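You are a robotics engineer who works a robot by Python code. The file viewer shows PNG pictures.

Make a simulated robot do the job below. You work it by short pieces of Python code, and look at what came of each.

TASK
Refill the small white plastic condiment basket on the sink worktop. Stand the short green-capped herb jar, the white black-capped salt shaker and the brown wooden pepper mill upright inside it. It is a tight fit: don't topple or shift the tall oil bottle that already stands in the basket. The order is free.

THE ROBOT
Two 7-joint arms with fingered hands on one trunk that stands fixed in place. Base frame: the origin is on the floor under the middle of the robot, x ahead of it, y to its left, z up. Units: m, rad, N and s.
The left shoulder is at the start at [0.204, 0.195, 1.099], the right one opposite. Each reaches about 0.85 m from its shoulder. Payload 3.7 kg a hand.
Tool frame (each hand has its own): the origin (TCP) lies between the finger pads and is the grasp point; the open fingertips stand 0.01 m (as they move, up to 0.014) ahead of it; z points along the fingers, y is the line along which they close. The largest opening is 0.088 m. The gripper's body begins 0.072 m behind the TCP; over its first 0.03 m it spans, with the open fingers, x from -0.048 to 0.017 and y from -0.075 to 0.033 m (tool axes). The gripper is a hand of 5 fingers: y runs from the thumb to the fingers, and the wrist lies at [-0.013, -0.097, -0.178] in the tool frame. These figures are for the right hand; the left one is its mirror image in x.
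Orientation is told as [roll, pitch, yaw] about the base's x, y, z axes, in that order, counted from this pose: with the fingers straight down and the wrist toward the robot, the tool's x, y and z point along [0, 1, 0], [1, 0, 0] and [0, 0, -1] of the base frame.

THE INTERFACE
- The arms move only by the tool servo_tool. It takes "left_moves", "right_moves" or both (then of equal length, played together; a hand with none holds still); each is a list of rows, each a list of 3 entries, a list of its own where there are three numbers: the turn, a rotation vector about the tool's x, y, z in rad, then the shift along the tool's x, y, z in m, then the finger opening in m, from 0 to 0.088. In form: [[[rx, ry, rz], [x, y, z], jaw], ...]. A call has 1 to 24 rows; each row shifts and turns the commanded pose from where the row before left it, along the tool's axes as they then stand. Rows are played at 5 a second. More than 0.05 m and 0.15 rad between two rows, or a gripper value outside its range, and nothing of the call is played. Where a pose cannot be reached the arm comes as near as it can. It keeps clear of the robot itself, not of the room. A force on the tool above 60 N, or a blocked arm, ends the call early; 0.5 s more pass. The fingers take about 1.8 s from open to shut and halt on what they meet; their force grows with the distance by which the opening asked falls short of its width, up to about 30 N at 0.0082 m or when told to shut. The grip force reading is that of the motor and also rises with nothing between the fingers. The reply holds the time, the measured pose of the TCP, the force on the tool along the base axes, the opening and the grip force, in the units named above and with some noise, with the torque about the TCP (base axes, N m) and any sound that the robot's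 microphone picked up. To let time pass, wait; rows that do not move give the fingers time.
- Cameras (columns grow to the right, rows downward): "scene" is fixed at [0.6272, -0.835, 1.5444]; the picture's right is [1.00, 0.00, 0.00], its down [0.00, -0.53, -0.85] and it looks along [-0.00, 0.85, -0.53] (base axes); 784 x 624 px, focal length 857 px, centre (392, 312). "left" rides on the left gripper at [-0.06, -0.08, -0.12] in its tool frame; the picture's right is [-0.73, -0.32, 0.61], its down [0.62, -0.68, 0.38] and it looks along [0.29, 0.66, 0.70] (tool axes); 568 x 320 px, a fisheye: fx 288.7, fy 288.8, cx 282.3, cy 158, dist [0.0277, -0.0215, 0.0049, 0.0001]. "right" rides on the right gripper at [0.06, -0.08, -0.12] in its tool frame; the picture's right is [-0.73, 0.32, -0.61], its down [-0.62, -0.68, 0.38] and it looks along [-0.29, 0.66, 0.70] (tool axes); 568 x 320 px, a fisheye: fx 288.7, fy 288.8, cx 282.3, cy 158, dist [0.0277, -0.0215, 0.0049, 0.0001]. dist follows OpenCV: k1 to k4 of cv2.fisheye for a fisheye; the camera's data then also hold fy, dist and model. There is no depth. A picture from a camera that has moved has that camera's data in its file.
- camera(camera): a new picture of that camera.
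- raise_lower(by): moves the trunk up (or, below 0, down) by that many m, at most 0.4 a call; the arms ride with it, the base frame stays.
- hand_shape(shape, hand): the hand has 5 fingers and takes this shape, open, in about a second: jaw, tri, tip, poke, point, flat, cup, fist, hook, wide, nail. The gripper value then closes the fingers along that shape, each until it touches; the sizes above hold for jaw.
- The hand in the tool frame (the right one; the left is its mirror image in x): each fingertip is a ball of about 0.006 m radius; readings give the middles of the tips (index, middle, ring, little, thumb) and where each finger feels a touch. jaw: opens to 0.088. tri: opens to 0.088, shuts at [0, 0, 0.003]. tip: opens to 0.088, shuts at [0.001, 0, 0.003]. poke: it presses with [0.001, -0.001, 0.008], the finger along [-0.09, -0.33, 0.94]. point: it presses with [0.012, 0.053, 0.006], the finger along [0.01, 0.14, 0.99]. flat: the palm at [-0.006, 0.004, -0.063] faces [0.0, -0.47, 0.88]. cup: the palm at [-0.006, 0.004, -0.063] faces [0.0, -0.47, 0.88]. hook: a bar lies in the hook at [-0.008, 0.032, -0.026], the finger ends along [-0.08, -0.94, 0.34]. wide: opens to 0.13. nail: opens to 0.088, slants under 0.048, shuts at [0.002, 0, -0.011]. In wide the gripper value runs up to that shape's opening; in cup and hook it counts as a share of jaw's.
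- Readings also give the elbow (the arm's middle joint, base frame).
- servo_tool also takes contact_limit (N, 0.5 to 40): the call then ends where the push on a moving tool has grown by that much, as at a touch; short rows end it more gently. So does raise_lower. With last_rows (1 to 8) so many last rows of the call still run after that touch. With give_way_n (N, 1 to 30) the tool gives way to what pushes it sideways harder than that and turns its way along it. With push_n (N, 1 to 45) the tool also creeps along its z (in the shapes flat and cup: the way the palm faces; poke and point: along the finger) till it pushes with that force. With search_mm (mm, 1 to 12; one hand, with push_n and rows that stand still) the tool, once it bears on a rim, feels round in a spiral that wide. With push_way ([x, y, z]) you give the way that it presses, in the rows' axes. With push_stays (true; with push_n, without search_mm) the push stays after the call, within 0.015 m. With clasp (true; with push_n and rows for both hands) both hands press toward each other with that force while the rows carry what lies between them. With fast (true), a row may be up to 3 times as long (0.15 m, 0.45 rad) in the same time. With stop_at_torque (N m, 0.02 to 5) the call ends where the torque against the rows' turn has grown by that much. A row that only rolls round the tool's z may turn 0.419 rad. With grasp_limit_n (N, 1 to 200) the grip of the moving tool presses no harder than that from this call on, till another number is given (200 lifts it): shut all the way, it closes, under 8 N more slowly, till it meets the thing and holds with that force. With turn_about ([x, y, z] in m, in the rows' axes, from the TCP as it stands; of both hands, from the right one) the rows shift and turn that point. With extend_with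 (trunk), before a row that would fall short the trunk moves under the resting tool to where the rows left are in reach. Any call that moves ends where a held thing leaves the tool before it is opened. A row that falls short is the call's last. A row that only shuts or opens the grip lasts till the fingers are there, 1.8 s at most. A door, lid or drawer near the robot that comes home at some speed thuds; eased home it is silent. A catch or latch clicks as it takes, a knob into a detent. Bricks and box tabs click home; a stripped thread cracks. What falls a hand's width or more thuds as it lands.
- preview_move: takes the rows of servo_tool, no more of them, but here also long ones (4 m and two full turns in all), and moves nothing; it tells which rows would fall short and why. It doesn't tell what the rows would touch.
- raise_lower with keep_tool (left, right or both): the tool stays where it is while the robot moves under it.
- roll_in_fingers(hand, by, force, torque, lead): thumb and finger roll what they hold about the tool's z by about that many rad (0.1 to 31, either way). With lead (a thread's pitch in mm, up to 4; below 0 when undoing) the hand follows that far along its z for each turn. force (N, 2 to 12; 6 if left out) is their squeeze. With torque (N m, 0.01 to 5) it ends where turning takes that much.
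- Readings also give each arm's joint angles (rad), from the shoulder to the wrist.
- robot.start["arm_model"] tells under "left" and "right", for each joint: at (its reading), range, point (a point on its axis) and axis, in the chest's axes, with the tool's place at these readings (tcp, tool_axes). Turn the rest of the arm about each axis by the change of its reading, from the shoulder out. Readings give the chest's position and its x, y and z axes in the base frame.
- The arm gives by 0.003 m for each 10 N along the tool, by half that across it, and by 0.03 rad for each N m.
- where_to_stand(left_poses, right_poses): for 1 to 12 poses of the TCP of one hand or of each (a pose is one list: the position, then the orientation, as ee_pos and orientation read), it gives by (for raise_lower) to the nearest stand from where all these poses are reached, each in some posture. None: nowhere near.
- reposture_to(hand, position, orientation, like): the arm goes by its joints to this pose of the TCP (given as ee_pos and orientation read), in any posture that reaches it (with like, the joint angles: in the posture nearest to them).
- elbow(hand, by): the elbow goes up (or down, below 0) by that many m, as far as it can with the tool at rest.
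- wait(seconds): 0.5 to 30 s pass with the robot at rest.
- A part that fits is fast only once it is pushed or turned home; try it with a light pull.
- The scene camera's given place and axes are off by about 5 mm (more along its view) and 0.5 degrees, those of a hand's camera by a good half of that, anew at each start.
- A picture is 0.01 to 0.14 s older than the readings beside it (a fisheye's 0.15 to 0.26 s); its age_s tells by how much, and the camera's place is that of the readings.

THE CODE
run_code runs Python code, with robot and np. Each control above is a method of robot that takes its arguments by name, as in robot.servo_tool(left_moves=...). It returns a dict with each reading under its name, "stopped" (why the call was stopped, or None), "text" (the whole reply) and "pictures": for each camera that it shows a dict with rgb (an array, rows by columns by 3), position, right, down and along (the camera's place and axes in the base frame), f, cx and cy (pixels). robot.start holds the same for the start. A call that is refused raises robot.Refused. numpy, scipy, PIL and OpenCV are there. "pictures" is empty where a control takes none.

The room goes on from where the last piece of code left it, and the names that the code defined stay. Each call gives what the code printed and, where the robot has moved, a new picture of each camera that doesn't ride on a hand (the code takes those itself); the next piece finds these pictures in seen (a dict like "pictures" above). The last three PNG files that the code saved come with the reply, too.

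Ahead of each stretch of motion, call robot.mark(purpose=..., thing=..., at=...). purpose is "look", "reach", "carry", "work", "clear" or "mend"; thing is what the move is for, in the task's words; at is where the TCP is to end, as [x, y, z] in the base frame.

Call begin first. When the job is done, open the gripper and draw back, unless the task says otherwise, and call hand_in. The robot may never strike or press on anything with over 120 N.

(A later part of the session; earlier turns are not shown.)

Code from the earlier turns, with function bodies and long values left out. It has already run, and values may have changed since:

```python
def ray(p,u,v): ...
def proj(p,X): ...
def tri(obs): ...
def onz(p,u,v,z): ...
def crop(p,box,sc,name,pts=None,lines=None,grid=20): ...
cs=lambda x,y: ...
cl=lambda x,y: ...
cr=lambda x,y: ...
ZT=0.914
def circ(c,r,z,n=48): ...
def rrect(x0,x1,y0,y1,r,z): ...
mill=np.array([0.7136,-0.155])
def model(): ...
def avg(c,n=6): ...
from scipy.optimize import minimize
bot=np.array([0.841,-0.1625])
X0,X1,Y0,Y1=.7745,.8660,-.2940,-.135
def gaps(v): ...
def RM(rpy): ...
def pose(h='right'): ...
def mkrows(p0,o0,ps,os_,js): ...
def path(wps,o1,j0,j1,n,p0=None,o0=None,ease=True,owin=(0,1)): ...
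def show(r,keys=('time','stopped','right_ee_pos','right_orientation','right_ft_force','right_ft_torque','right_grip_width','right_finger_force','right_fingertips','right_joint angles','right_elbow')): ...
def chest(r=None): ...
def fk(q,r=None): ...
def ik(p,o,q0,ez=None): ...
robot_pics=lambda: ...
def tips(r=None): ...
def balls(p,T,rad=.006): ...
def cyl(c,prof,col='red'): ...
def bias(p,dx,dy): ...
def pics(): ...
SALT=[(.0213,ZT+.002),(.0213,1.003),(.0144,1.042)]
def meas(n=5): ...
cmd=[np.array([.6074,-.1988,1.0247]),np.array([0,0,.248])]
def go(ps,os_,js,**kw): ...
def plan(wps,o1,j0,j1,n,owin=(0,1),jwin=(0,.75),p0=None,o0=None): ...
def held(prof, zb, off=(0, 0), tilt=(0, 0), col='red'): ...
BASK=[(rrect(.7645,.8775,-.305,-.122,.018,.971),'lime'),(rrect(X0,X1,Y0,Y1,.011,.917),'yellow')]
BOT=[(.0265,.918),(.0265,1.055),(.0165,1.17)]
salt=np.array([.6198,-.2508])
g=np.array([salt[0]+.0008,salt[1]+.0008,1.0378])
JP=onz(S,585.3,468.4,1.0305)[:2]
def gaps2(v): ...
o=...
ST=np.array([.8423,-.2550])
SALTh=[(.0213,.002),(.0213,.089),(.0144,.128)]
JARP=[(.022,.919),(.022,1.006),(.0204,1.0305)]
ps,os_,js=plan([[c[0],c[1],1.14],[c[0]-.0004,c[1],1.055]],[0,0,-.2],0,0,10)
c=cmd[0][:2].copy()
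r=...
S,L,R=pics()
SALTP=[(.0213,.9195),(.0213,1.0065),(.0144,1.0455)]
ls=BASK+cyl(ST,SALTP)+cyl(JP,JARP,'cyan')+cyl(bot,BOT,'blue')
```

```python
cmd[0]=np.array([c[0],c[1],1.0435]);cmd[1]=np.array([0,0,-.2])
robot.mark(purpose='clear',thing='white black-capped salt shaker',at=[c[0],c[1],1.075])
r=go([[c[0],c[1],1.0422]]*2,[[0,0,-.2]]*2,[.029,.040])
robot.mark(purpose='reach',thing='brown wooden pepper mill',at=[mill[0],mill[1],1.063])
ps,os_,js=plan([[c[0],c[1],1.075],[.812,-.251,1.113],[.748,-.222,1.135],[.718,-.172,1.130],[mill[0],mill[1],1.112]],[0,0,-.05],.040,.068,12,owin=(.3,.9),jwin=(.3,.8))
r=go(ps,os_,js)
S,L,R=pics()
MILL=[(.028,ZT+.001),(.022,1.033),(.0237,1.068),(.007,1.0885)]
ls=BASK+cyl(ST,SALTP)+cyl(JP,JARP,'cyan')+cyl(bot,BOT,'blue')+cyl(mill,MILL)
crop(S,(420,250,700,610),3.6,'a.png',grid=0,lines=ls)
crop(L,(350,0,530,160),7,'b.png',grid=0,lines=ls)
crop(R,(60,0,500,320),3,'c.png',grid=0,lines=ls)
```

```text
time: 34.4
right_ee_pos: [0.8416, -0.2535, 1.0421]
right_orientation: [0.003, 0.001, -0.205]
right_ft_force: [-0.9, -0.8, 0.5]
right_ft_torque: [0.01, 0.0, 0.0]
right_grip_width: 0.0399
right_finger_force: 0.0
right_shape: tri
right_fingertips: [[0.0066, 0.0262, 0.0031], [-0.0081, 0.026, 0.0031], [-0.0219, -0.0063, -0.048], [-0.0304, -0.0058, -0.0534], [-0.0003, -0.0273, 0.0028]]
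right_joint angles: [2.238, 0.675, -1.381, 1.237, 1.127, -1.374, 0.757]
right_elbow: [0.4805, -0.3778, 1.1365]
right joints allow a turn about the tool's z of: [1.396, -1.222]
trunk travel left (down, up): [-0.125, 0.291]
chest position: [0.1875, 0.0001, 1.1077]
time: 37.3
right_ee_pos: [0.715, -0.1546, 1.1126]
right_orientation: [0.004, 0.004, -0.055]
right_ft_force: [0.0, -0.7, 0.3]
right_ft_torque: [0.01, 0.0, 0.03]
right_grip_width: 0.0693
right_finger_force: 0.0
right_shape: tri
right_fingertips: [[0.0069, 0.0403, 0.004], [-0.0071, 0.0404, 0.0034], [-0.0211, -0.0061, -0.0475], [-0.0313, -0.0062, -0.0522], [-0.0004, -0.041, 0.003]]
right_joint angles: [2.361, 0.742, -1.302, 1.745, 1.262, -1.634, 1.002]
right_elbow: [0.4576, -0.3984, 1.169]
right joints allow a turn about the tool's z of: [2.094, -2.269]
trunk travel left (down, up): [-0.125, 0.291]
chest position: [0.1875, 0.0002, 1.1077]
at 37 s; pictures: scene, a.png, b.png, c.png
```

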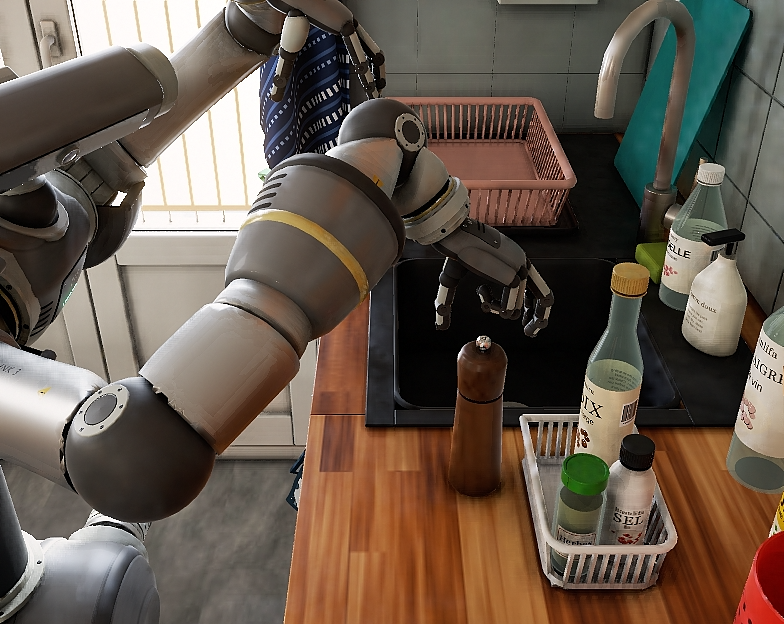

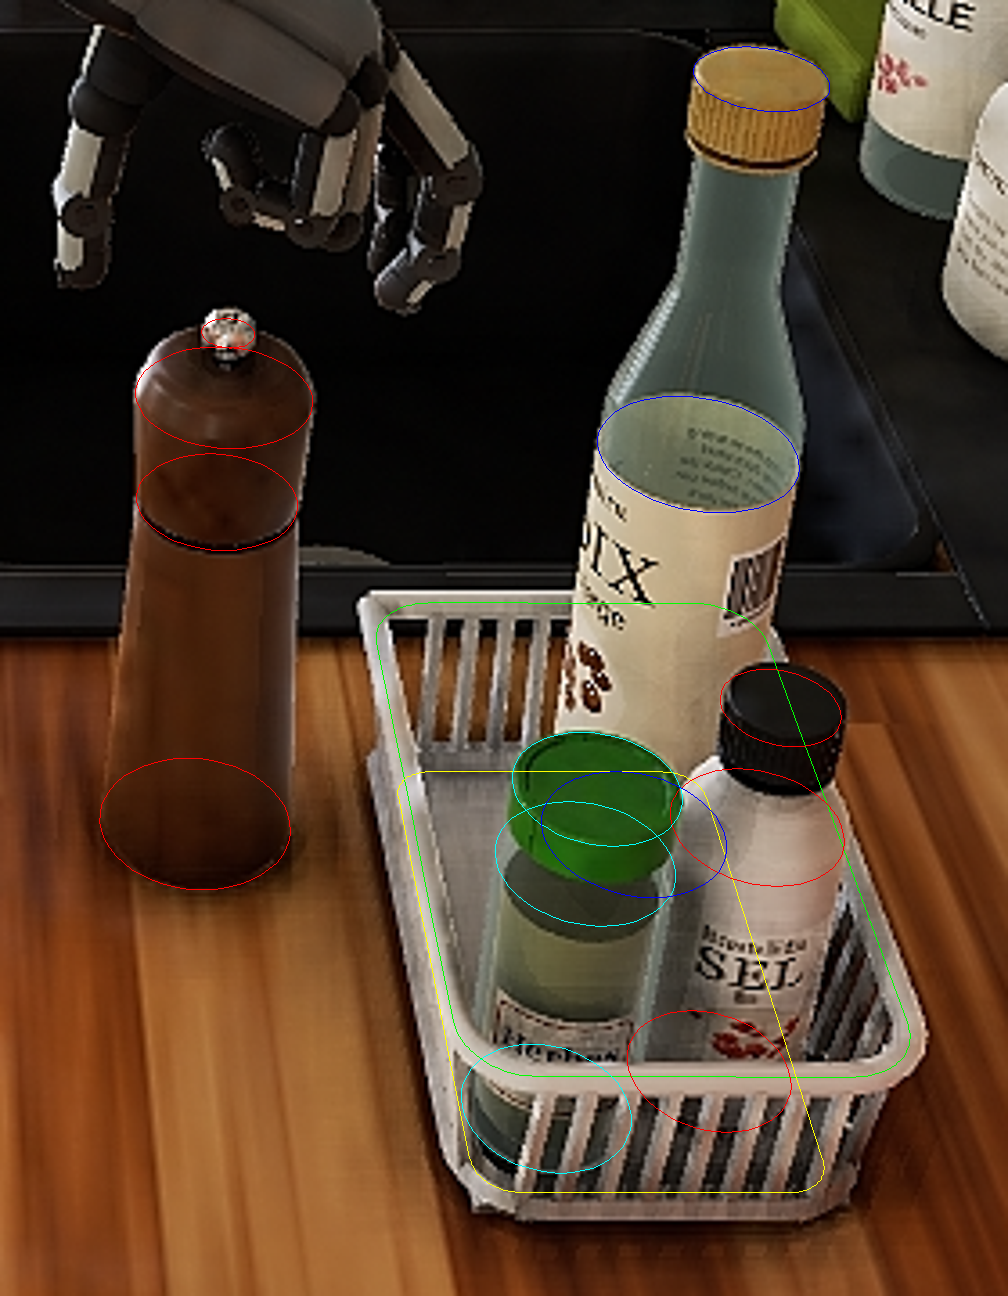

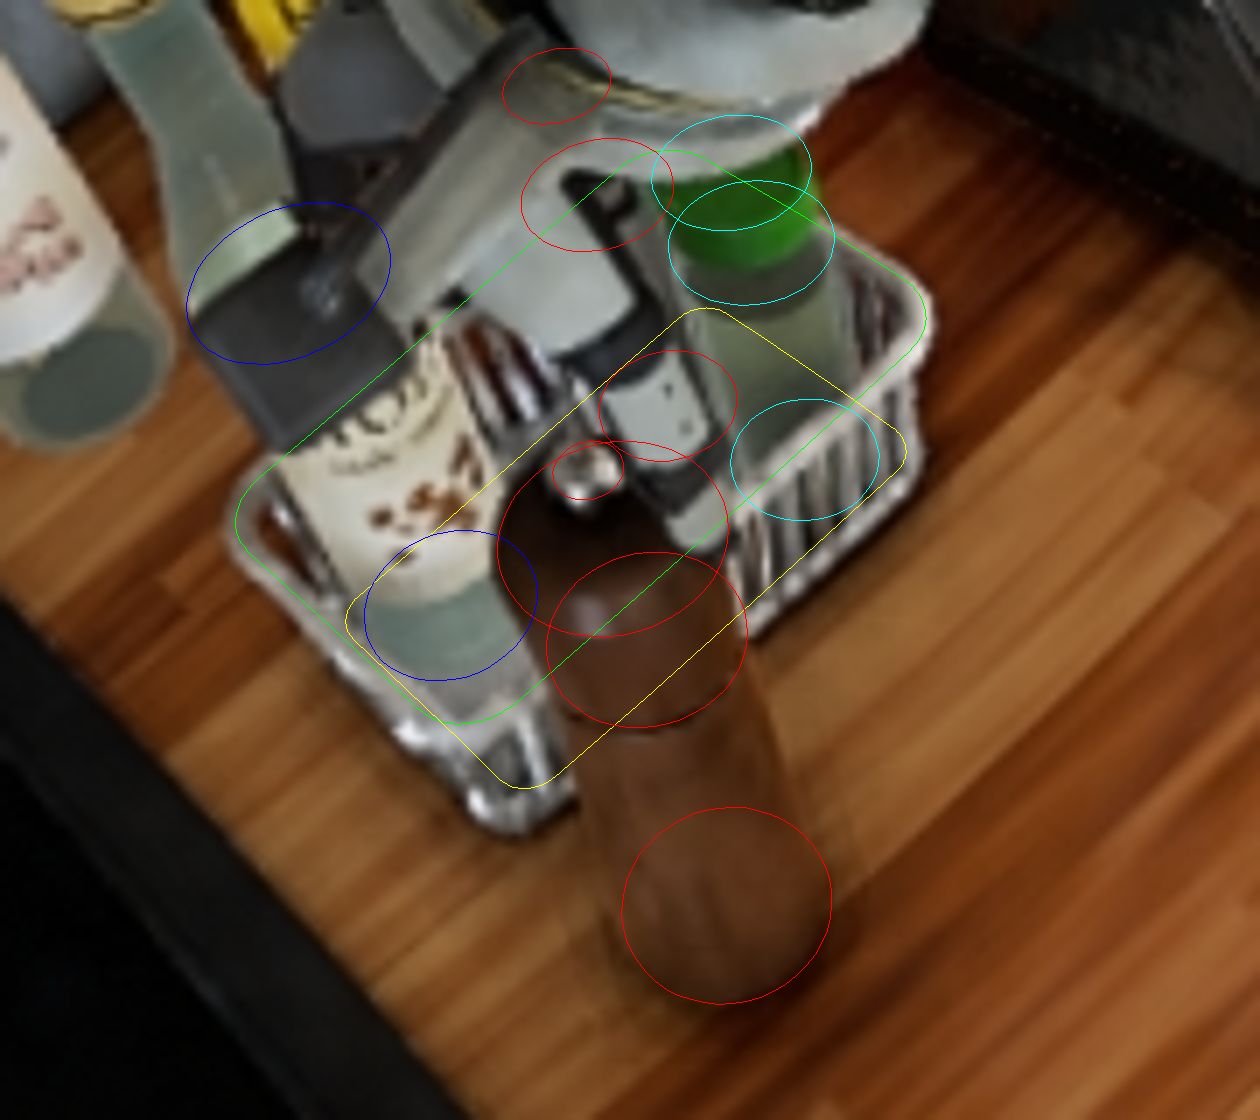

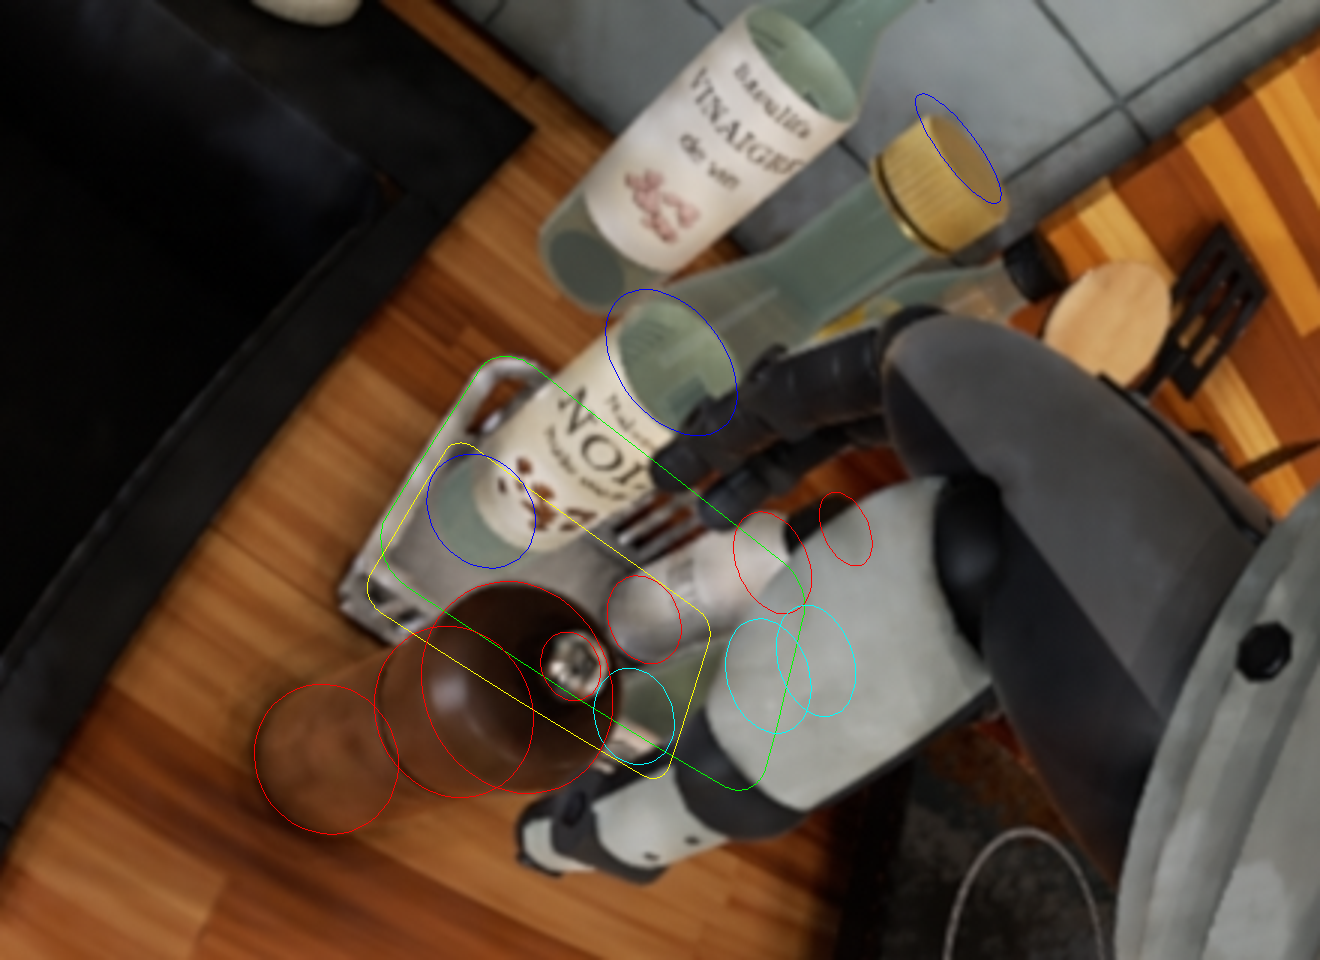

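```python
ps,os_,js=plan([[mill[0],mill[1]-.0003,1.063]],[0,0,-.05],.068,.062,5)
r=go(ps,os_,js)
S,L,R=pics()
crop(S,(410,290,560,510),5,'a.png',grid=0,lines=cyl(mill,MILL)+balls(S,tips()))
crop(R,(130,100,400,320),4,'b.png',grid=0,lines=cyl(mill,MILL)+balls(R,tips()))
```

```text
time: 38.6
right_ee_pos: [0.714, -0.1548, 1.0637]
right_orientation: [0.004, 0.004, -0.055]
right_ft_force: [0.0, 0.2, 0.2]
right_ft_torque: [0.01, -0.01, -0.03]
right_grip_width: 0.0634
right_finger_force: 0.0
right_shape: tri
right_fingertips: [[0.0068, 0.0365, 0.0035], [-0.007, 0.0371, 0.0029], [-0.0209, -0.006, -0.0464], [-0.0306, -0.007, -0.0524], [-0.0002, -0.0382, 0.0029]]
right_joint angles: [2.269, 0.777, -1.323, 1.829, 1.19, -1.578, 1.059]
right_elbow: [0.4575, -0.4073, 1.146]
right joints allow a turn about the tool's z of: [2.269, -2.443]
trunk travel left (down, up): [-0.125, 0.291]
chest position: [0.1876, 0.0001, 1.1077]
at 39 s; pictures: scene, a.png, b.png
```

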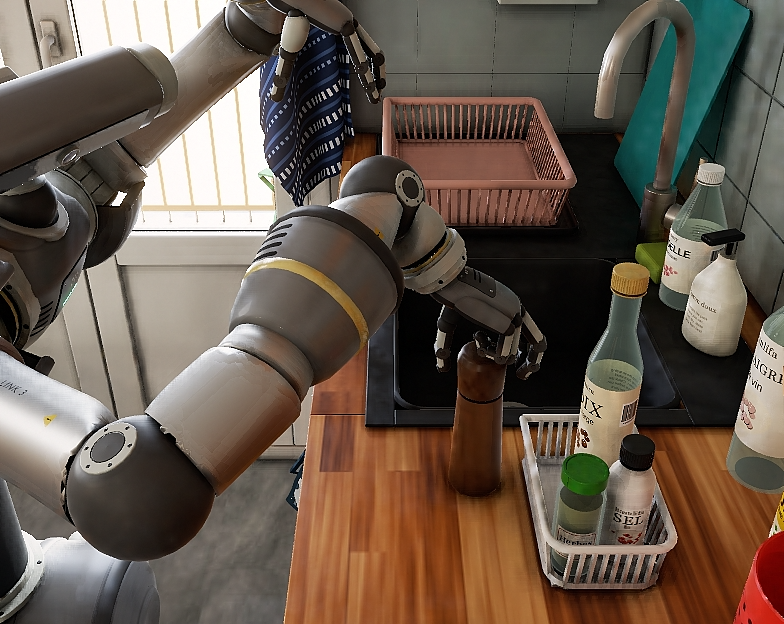

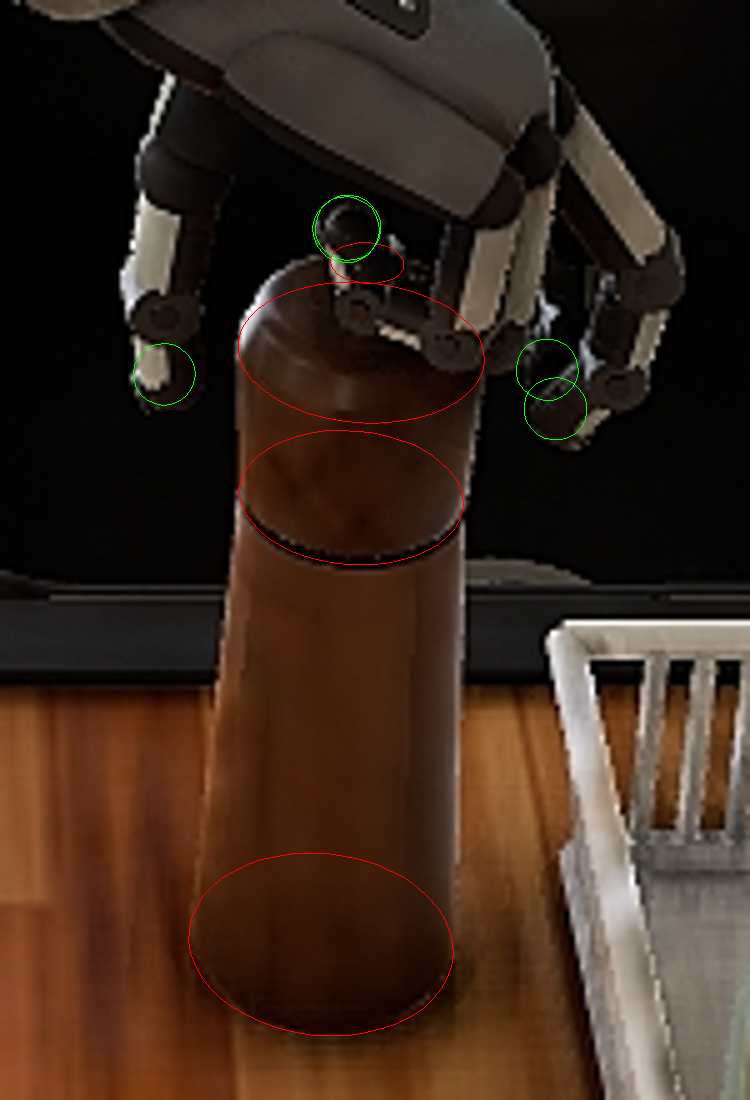

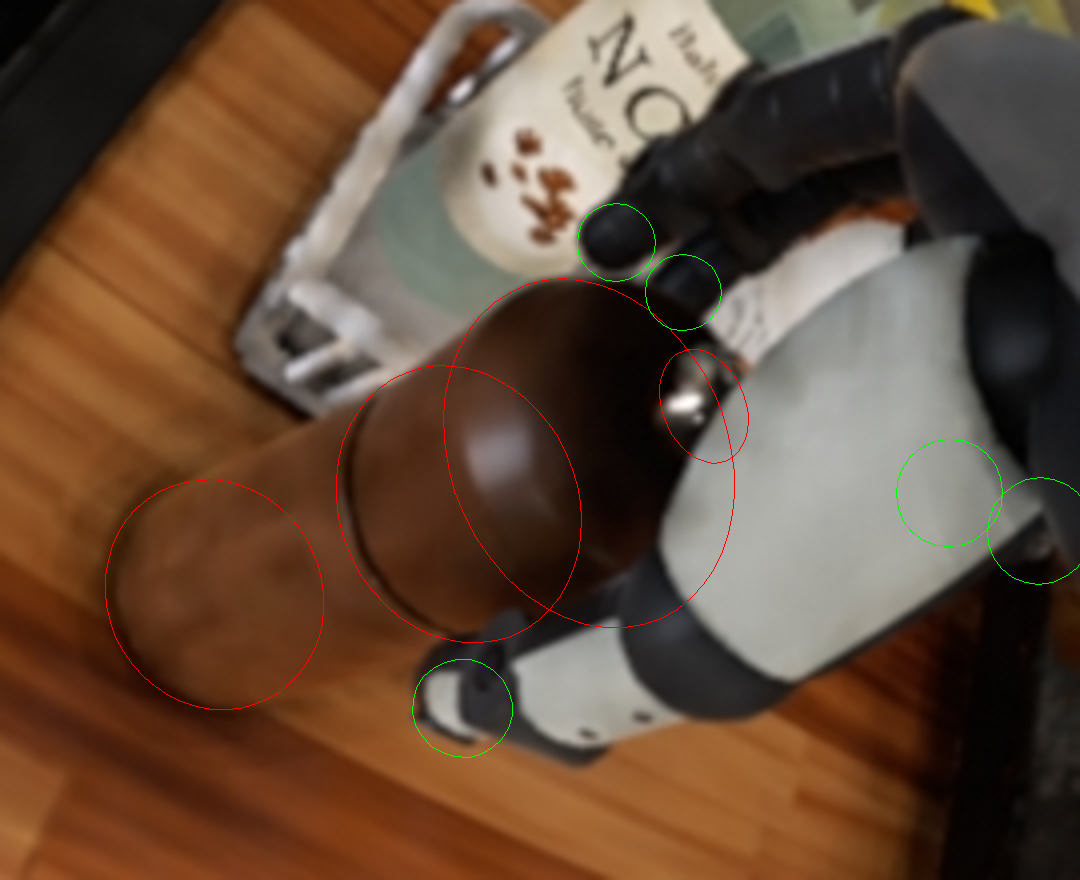

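```python
g=cmd[0]+[.0006,-.0003,0]
r=go([g],[cmd[1]],[0.0],grasp_limit_n=18)
S,L,R=pics()
bot=np.array([.841,-.1645]);SP=np.array([.842,-.2535]);JP=np.array([.7968,-.268])
def gaps3(m): return np.array([np.linalg.norm(m-SP)-.0493,np.linalg.norm(m-JP)-.05,(m[0]-.028-X0)*1.6,(np.linalg.norm(m-bot)-.0545)/1.3])
o=minimize(lambda v:-v[2],[.806,-.21,0],constraints=dict(type='ineq',fun=lambda v:gaps3(v[:2])-v[2]),method='SLSQP');print(o.x,gaps3(o.x[:2]))
crop(S,(410,290,560,510),5,'a.png',grid=0,lines=cyl(mill,MILL)+balls(S,tips()))
crop(R,(130,100,400,320),4,'b.png',grid=0,lines=cyl(mill,MILL)+balls(R,tips()))
```

```text
time: 40.1
right_ee_pos: [0.7137, -0.154, 1.0617]
right_orientation: [0.004, 0.005, -0.055]
right_ft_force: [0.2, 0.4, -0.3]
right_ft_torque: [-0.01, -0.02, -0.03]
right_grip_width: 0.0401
right_finger_force: 18.8
right_shape: tri
right_fingertips: [[0.0073, 0.0251, 0.0031], [-0.0086, 0.0241, 0.0029], [-0.0201, -0.0059, -0.047], [-0.0302, -0.0071, -0.0532], [-0.0007, -0.0278, 0.0028]]
right_touch: [[0.0055, 0.0211, 0.0037], [-0.005, 0.0209, 0.002], -, -, [-0.0005, -0.0235, 0.0026]]
right_joint angles: [2.265, 0.778, -1.325, 1.831, 1.19, -1.576, 1.058]
right_elbow: [0.4597, -0.4071, 1.1412]
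right joints allow a turn about the tool's z of: [2.269, -2.443]
trunk travel left (down, up): [-0.125, 0.291]
chest position: [0.1877, 0.0001, 1.1076]
[ 0.8055 -0.2137  0.0047] [0.0047 0.005  0.0047 0.0047]
at 40 s; pictures: scene, a.png, b.png
```

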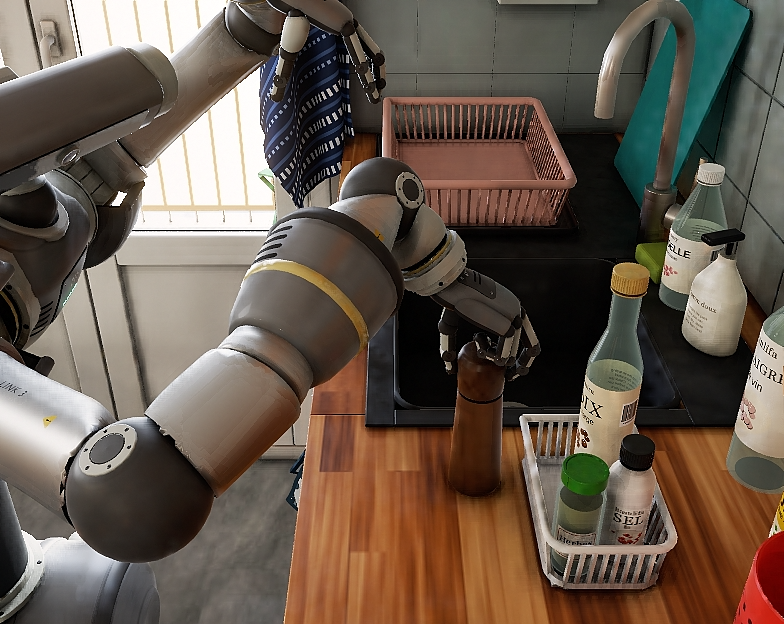

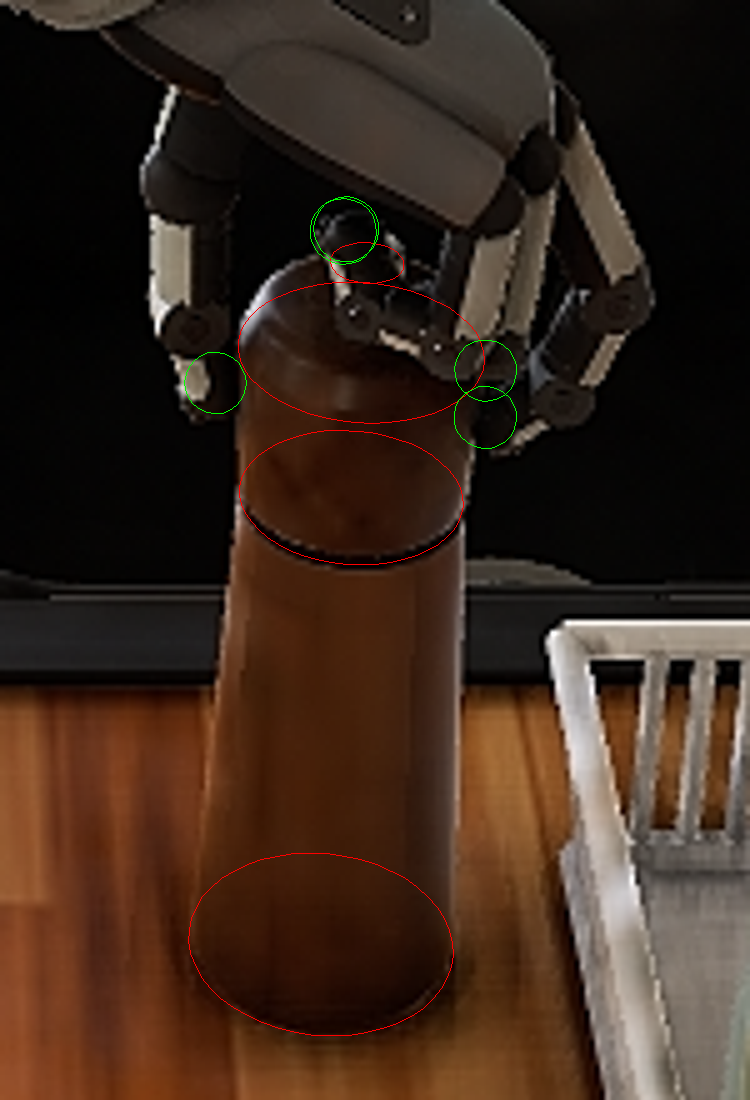

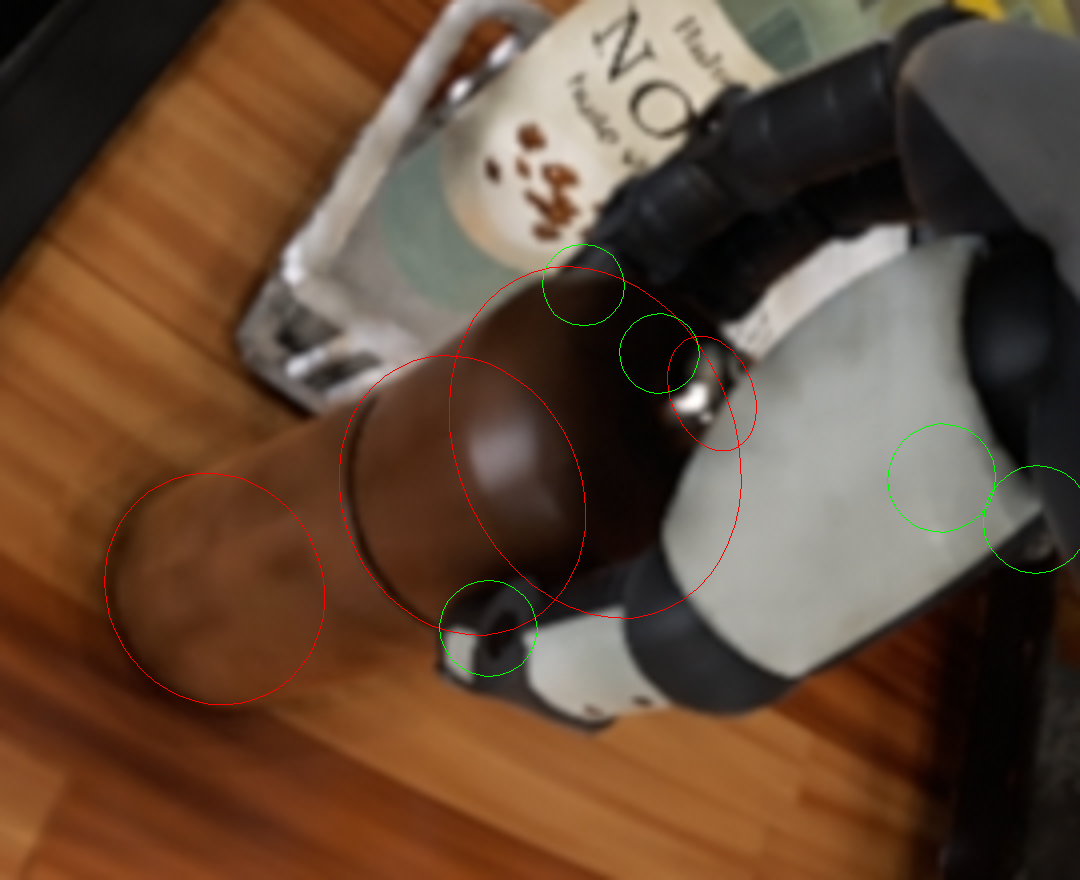

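```python
MT=np.array([.8055,-.2137])
robot.mark(purpose='carry',thing='brown wooden pepper mill',at=[MT[0],MT[1],1.066])
ps,os_,js=plan([[.7145,-.156,1.10],[.719,-.165,1.15],[.745,-.195,1.198],[.780,-.213,1.212],[.8015,-.2170,1.207]],[0,0,-.3],0,0,13,owin=(.2,.9))
pv=robot.preview_move(right_moves=mkrows(cmd[0],cmd[1],ps,os_,js))['text'];print(pv)
if pv.startswith('every'):
    r=go(ps,os_,js)
    S,L,R=pics()
    MILLh=[(.028,.001),(.022,.119),(.0237,.154)]
    ls=held(MILLh,.149,(0,-.001))+BASK+[(circ(MT,.028,.917),'magenta')]+cyl(JP,JARP,'cyan')+cyl(SP,SALTP,'cyan')+cyl(bot,BOT,'blue')
    crop(S,(500,220,720,610),3.5,'a.png',grid=0,lines=ls)
    crop(L,(350,0,500,130),8,'b.png',grid=0,lines=ls)
    crop(R,(100,60,400,320),4,'c.png',grid=0,lines=ls)
```

```text
every row is in reach
right fingertips at the last pose, as now bent (base frame): [[0.827, -0.218, 1.204], [0.823, -0.232, 1.204], [0.789, -0.235, 1.254], [0.786, -0.244, 1.26], [0.774, -0.209, 1.205]]
time: 43.2
right_ee_pos: [0.8024, -0.2153, 1.2069]
right_orientation: [0.001, 0.002, -0.296]
right_ft_force: [1.1, -0.1, -1.3]
right_ft_torque: [-0.02, -0.02, -0.02]
right_grip_width: 0.036
right_finger_force: 18.0
right_shape: tri
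right_fingertips: [[0.0075, 0.0235, 0.0027], [-0.0074, 0.0232, 0.0031], [-0.0208, -0.0047, -0.0538], [-0.0307, -0.0045, -0.0591], [-0.0007, -0.0278, 0.0028]]
right_touch: [[0.0059, 0.0214, 0.0026], [-0.0062, 0.0208, 0.0033], -, -, [-0.0005, -0.0252, 0.0023]]
right_joint angles: [2.508, 0.513, -1.311, 1.087, 1.173, -1.689, 0.771]
right_elbow: [0.481, -0.3339, 1.2181]
right joints allow a turn about the tool's z of: [1.047, -1.222]
trunk travel left (down, up): [-0.125, 0.291]
chest position: [0.1876, -0.0014, 1.1116]
at 43 s; pictures: scene, a.png, b.png, c.png
```

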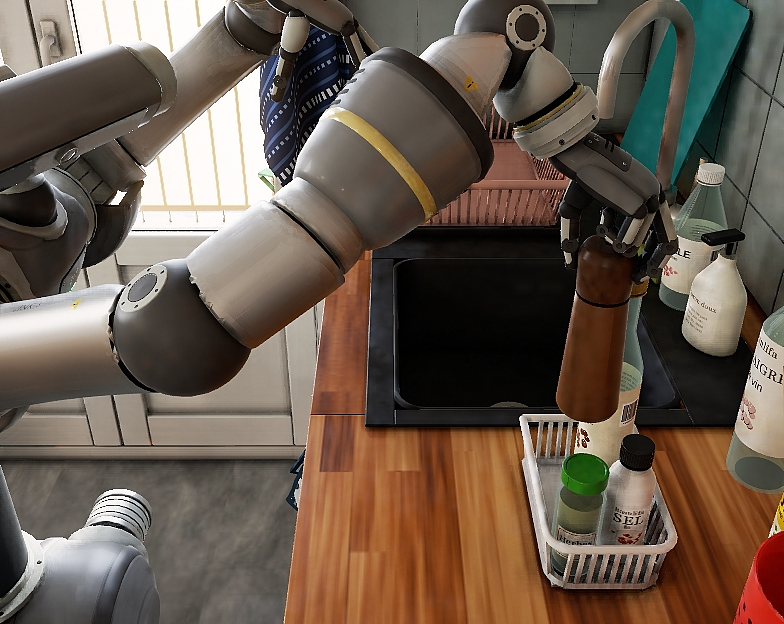

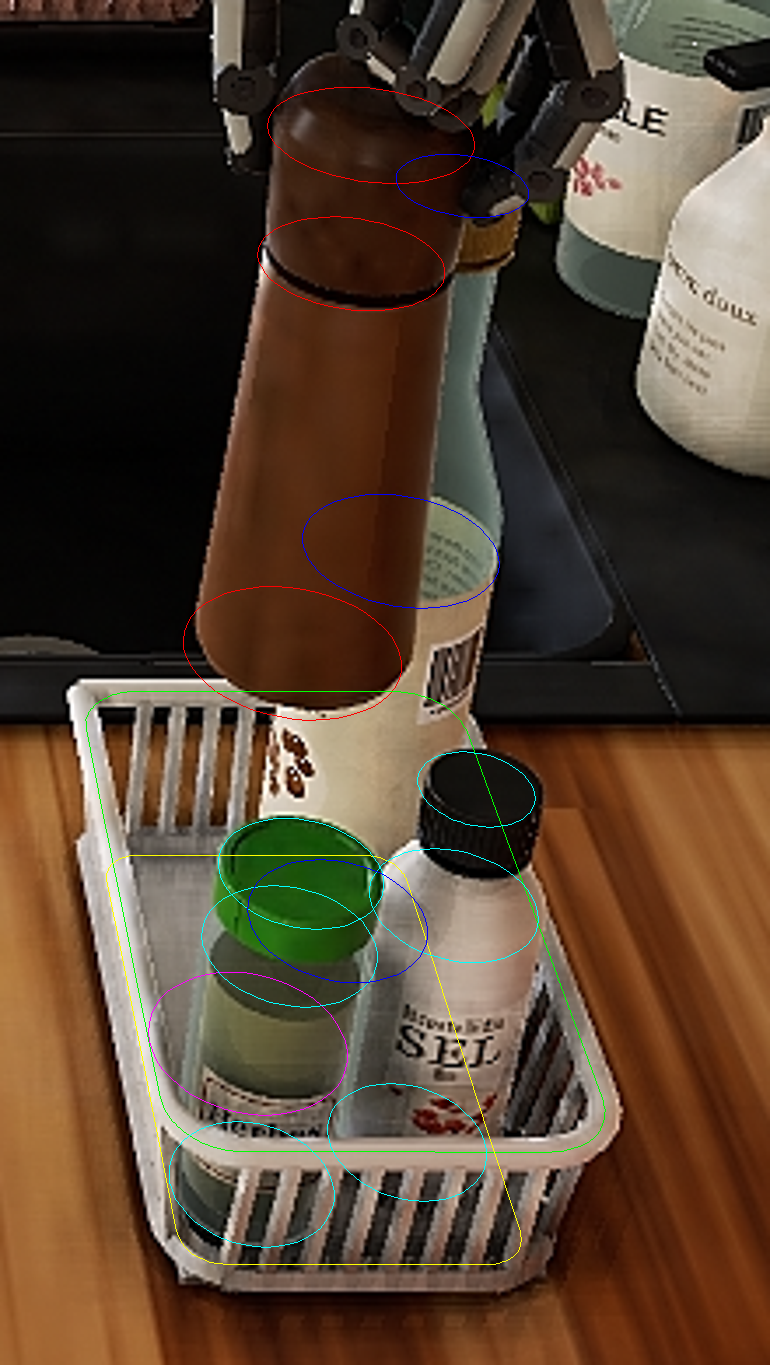

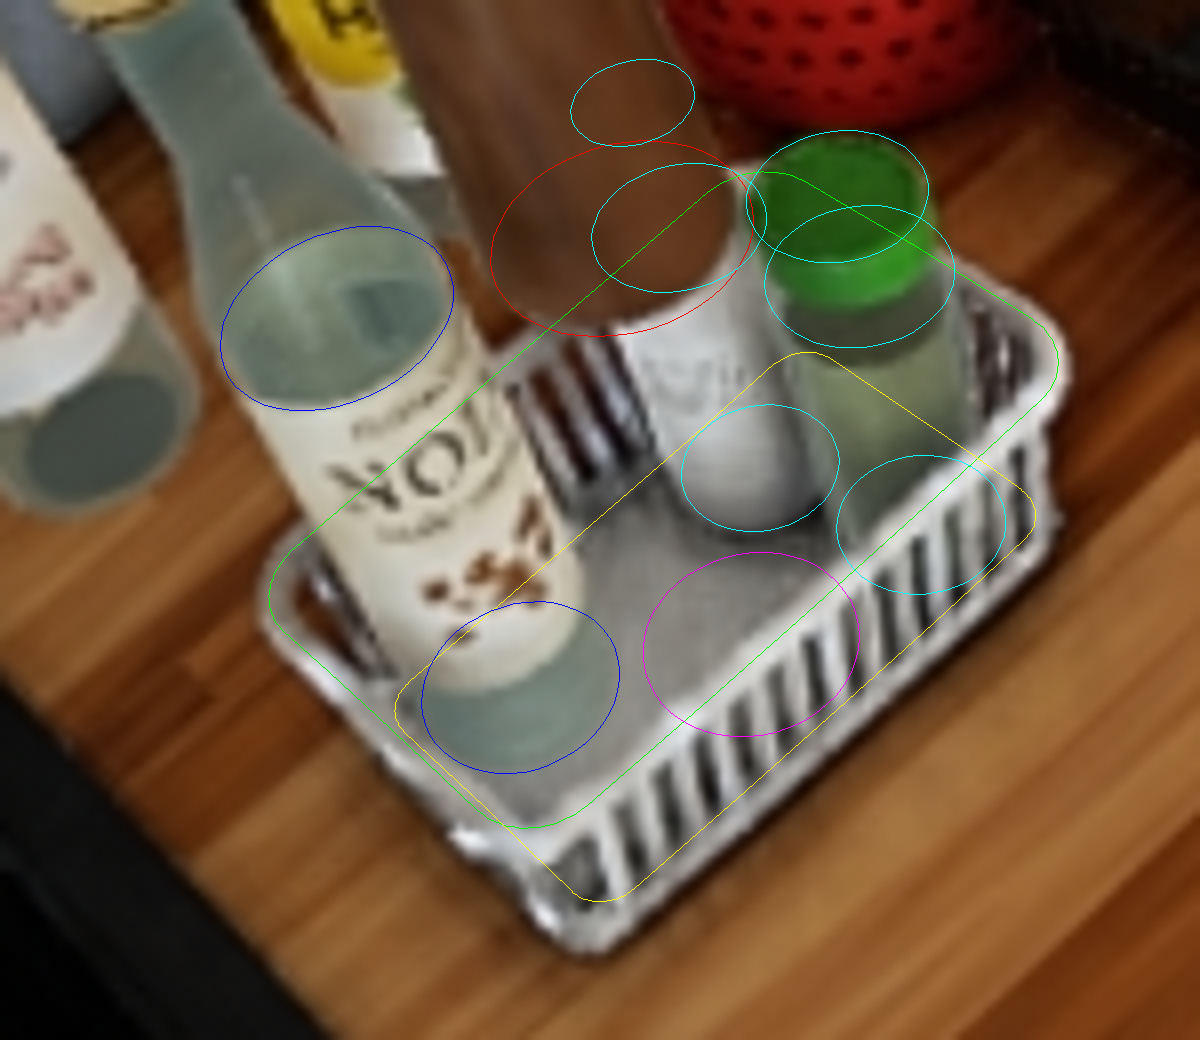

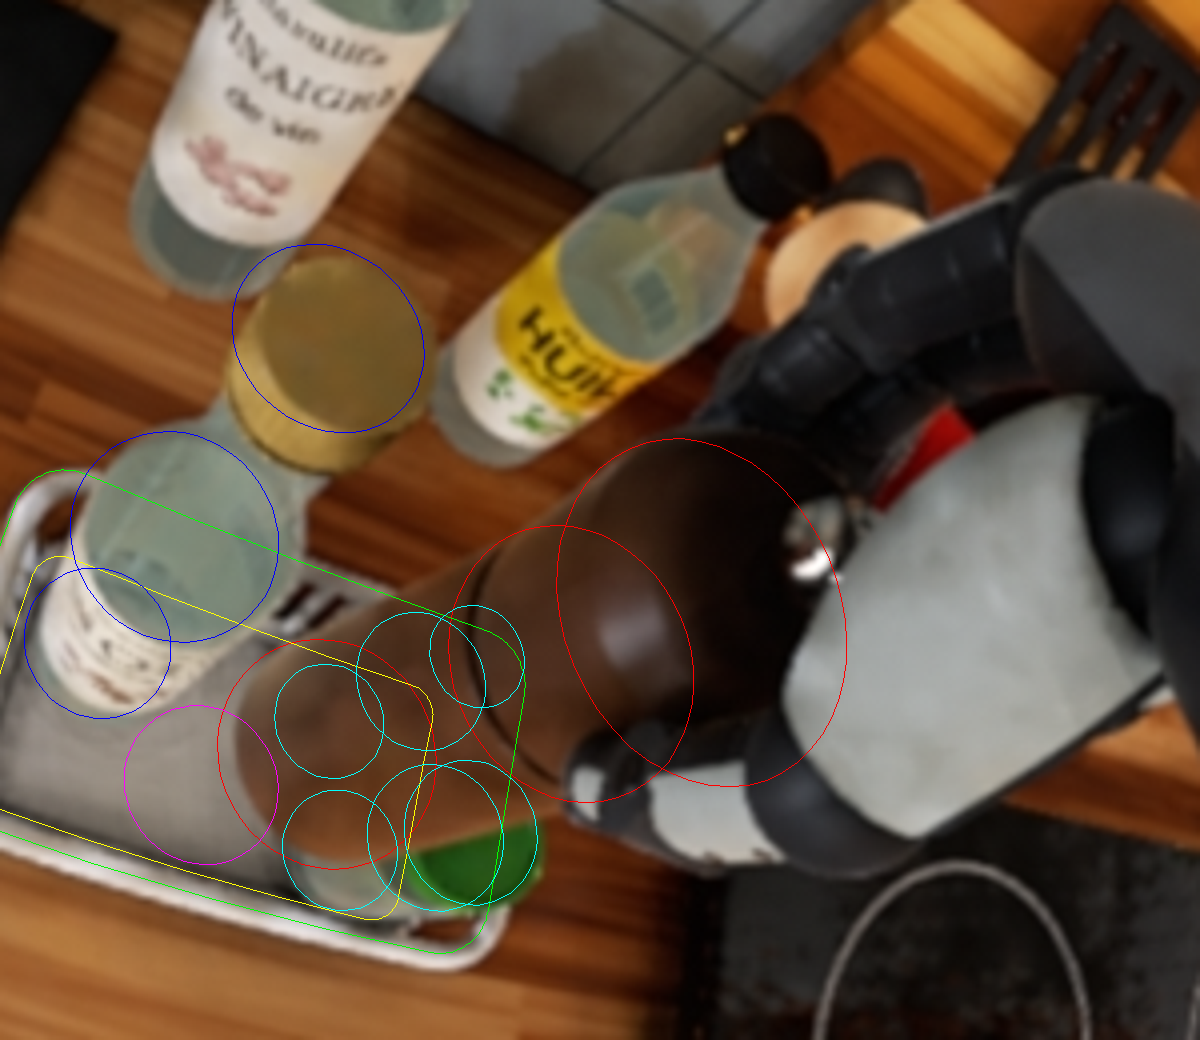

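```python
p,o=pose();Rm=RM(o)
b0=p+Rm@[0,-.001,.148];w0=p+Rm@[0,-.001,.03]
def solve(X,obs):
    A=[];b=[]
    for cam,sh,wt in obs:
        J=np.stack([(proj(cam,X+e*1e-3)[0]-proj(cam,X)[0])/1e-3 for e in np.eye(3)],1);A.append(J*wt);b.append(np.array(sh)*wt)
    A=np.vstack(A);b=np.concatenate(b);d=np.linalg.lstsq(A,b,rcond=None)[0];return d,A@d-b
d,e=solve(b0,[(S,(3.6,-2.6),1),(L,(-1.2,-2.0),1),(R,(2.5,-4),.4)]);print(b0,d,e)
def frustum(b,ax,prof,col='lime'):
    ax=ax/np.linalg.norm(ax);u=np.cross([0,1,0],ax);u/=np.linalg.norm(u);v=np.cross(ax,u);th=np.linspace(0,2*np.pi,49)[:,None]
    return [(b+ax*h+rr*(u*np.cos(th)+v*np.sin(th)),col) for rr,h in prof]
top=p+Rm@[0,-.0012,.003]
b1=b0+d;ax=top-b1;print(top,b1,np.degrees(ax[:2]/ax[2]))
ls=frustum(b1,ax,[(.028,0),(.022,.118),(.0237,.153)])
crop(S,(540,225,680,440),6,'a.png',grid=0,lines=ls)
crop(L,(385,0,475,60),12,'b.png',grid=0,lines=ls+cyl(JP,JARP,'cyan')+cyl(bot,BOT,'blue'))
crop(bias(R,2,1.5),(110,120,340,300),5.5,'c.png',grid=0,lines=ls+cyl(JP,JARP[2:],'cyan')+cyl(bot,BOT,'blue'))
```

```text
[ 0.8012 -0.2148  1.0589] [ 0.0028 -0.0004  0.0032] [-0.0186  0.1234 -0.3273 -0.2215 -0.1805  0.3899]
[ 0.8012 -0.2149  1.2039] [ 0.804  -0.2152  1.0621] [-1.1213  0.0939]
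at 43 s; pictures: a.png, b.png, c.png
```

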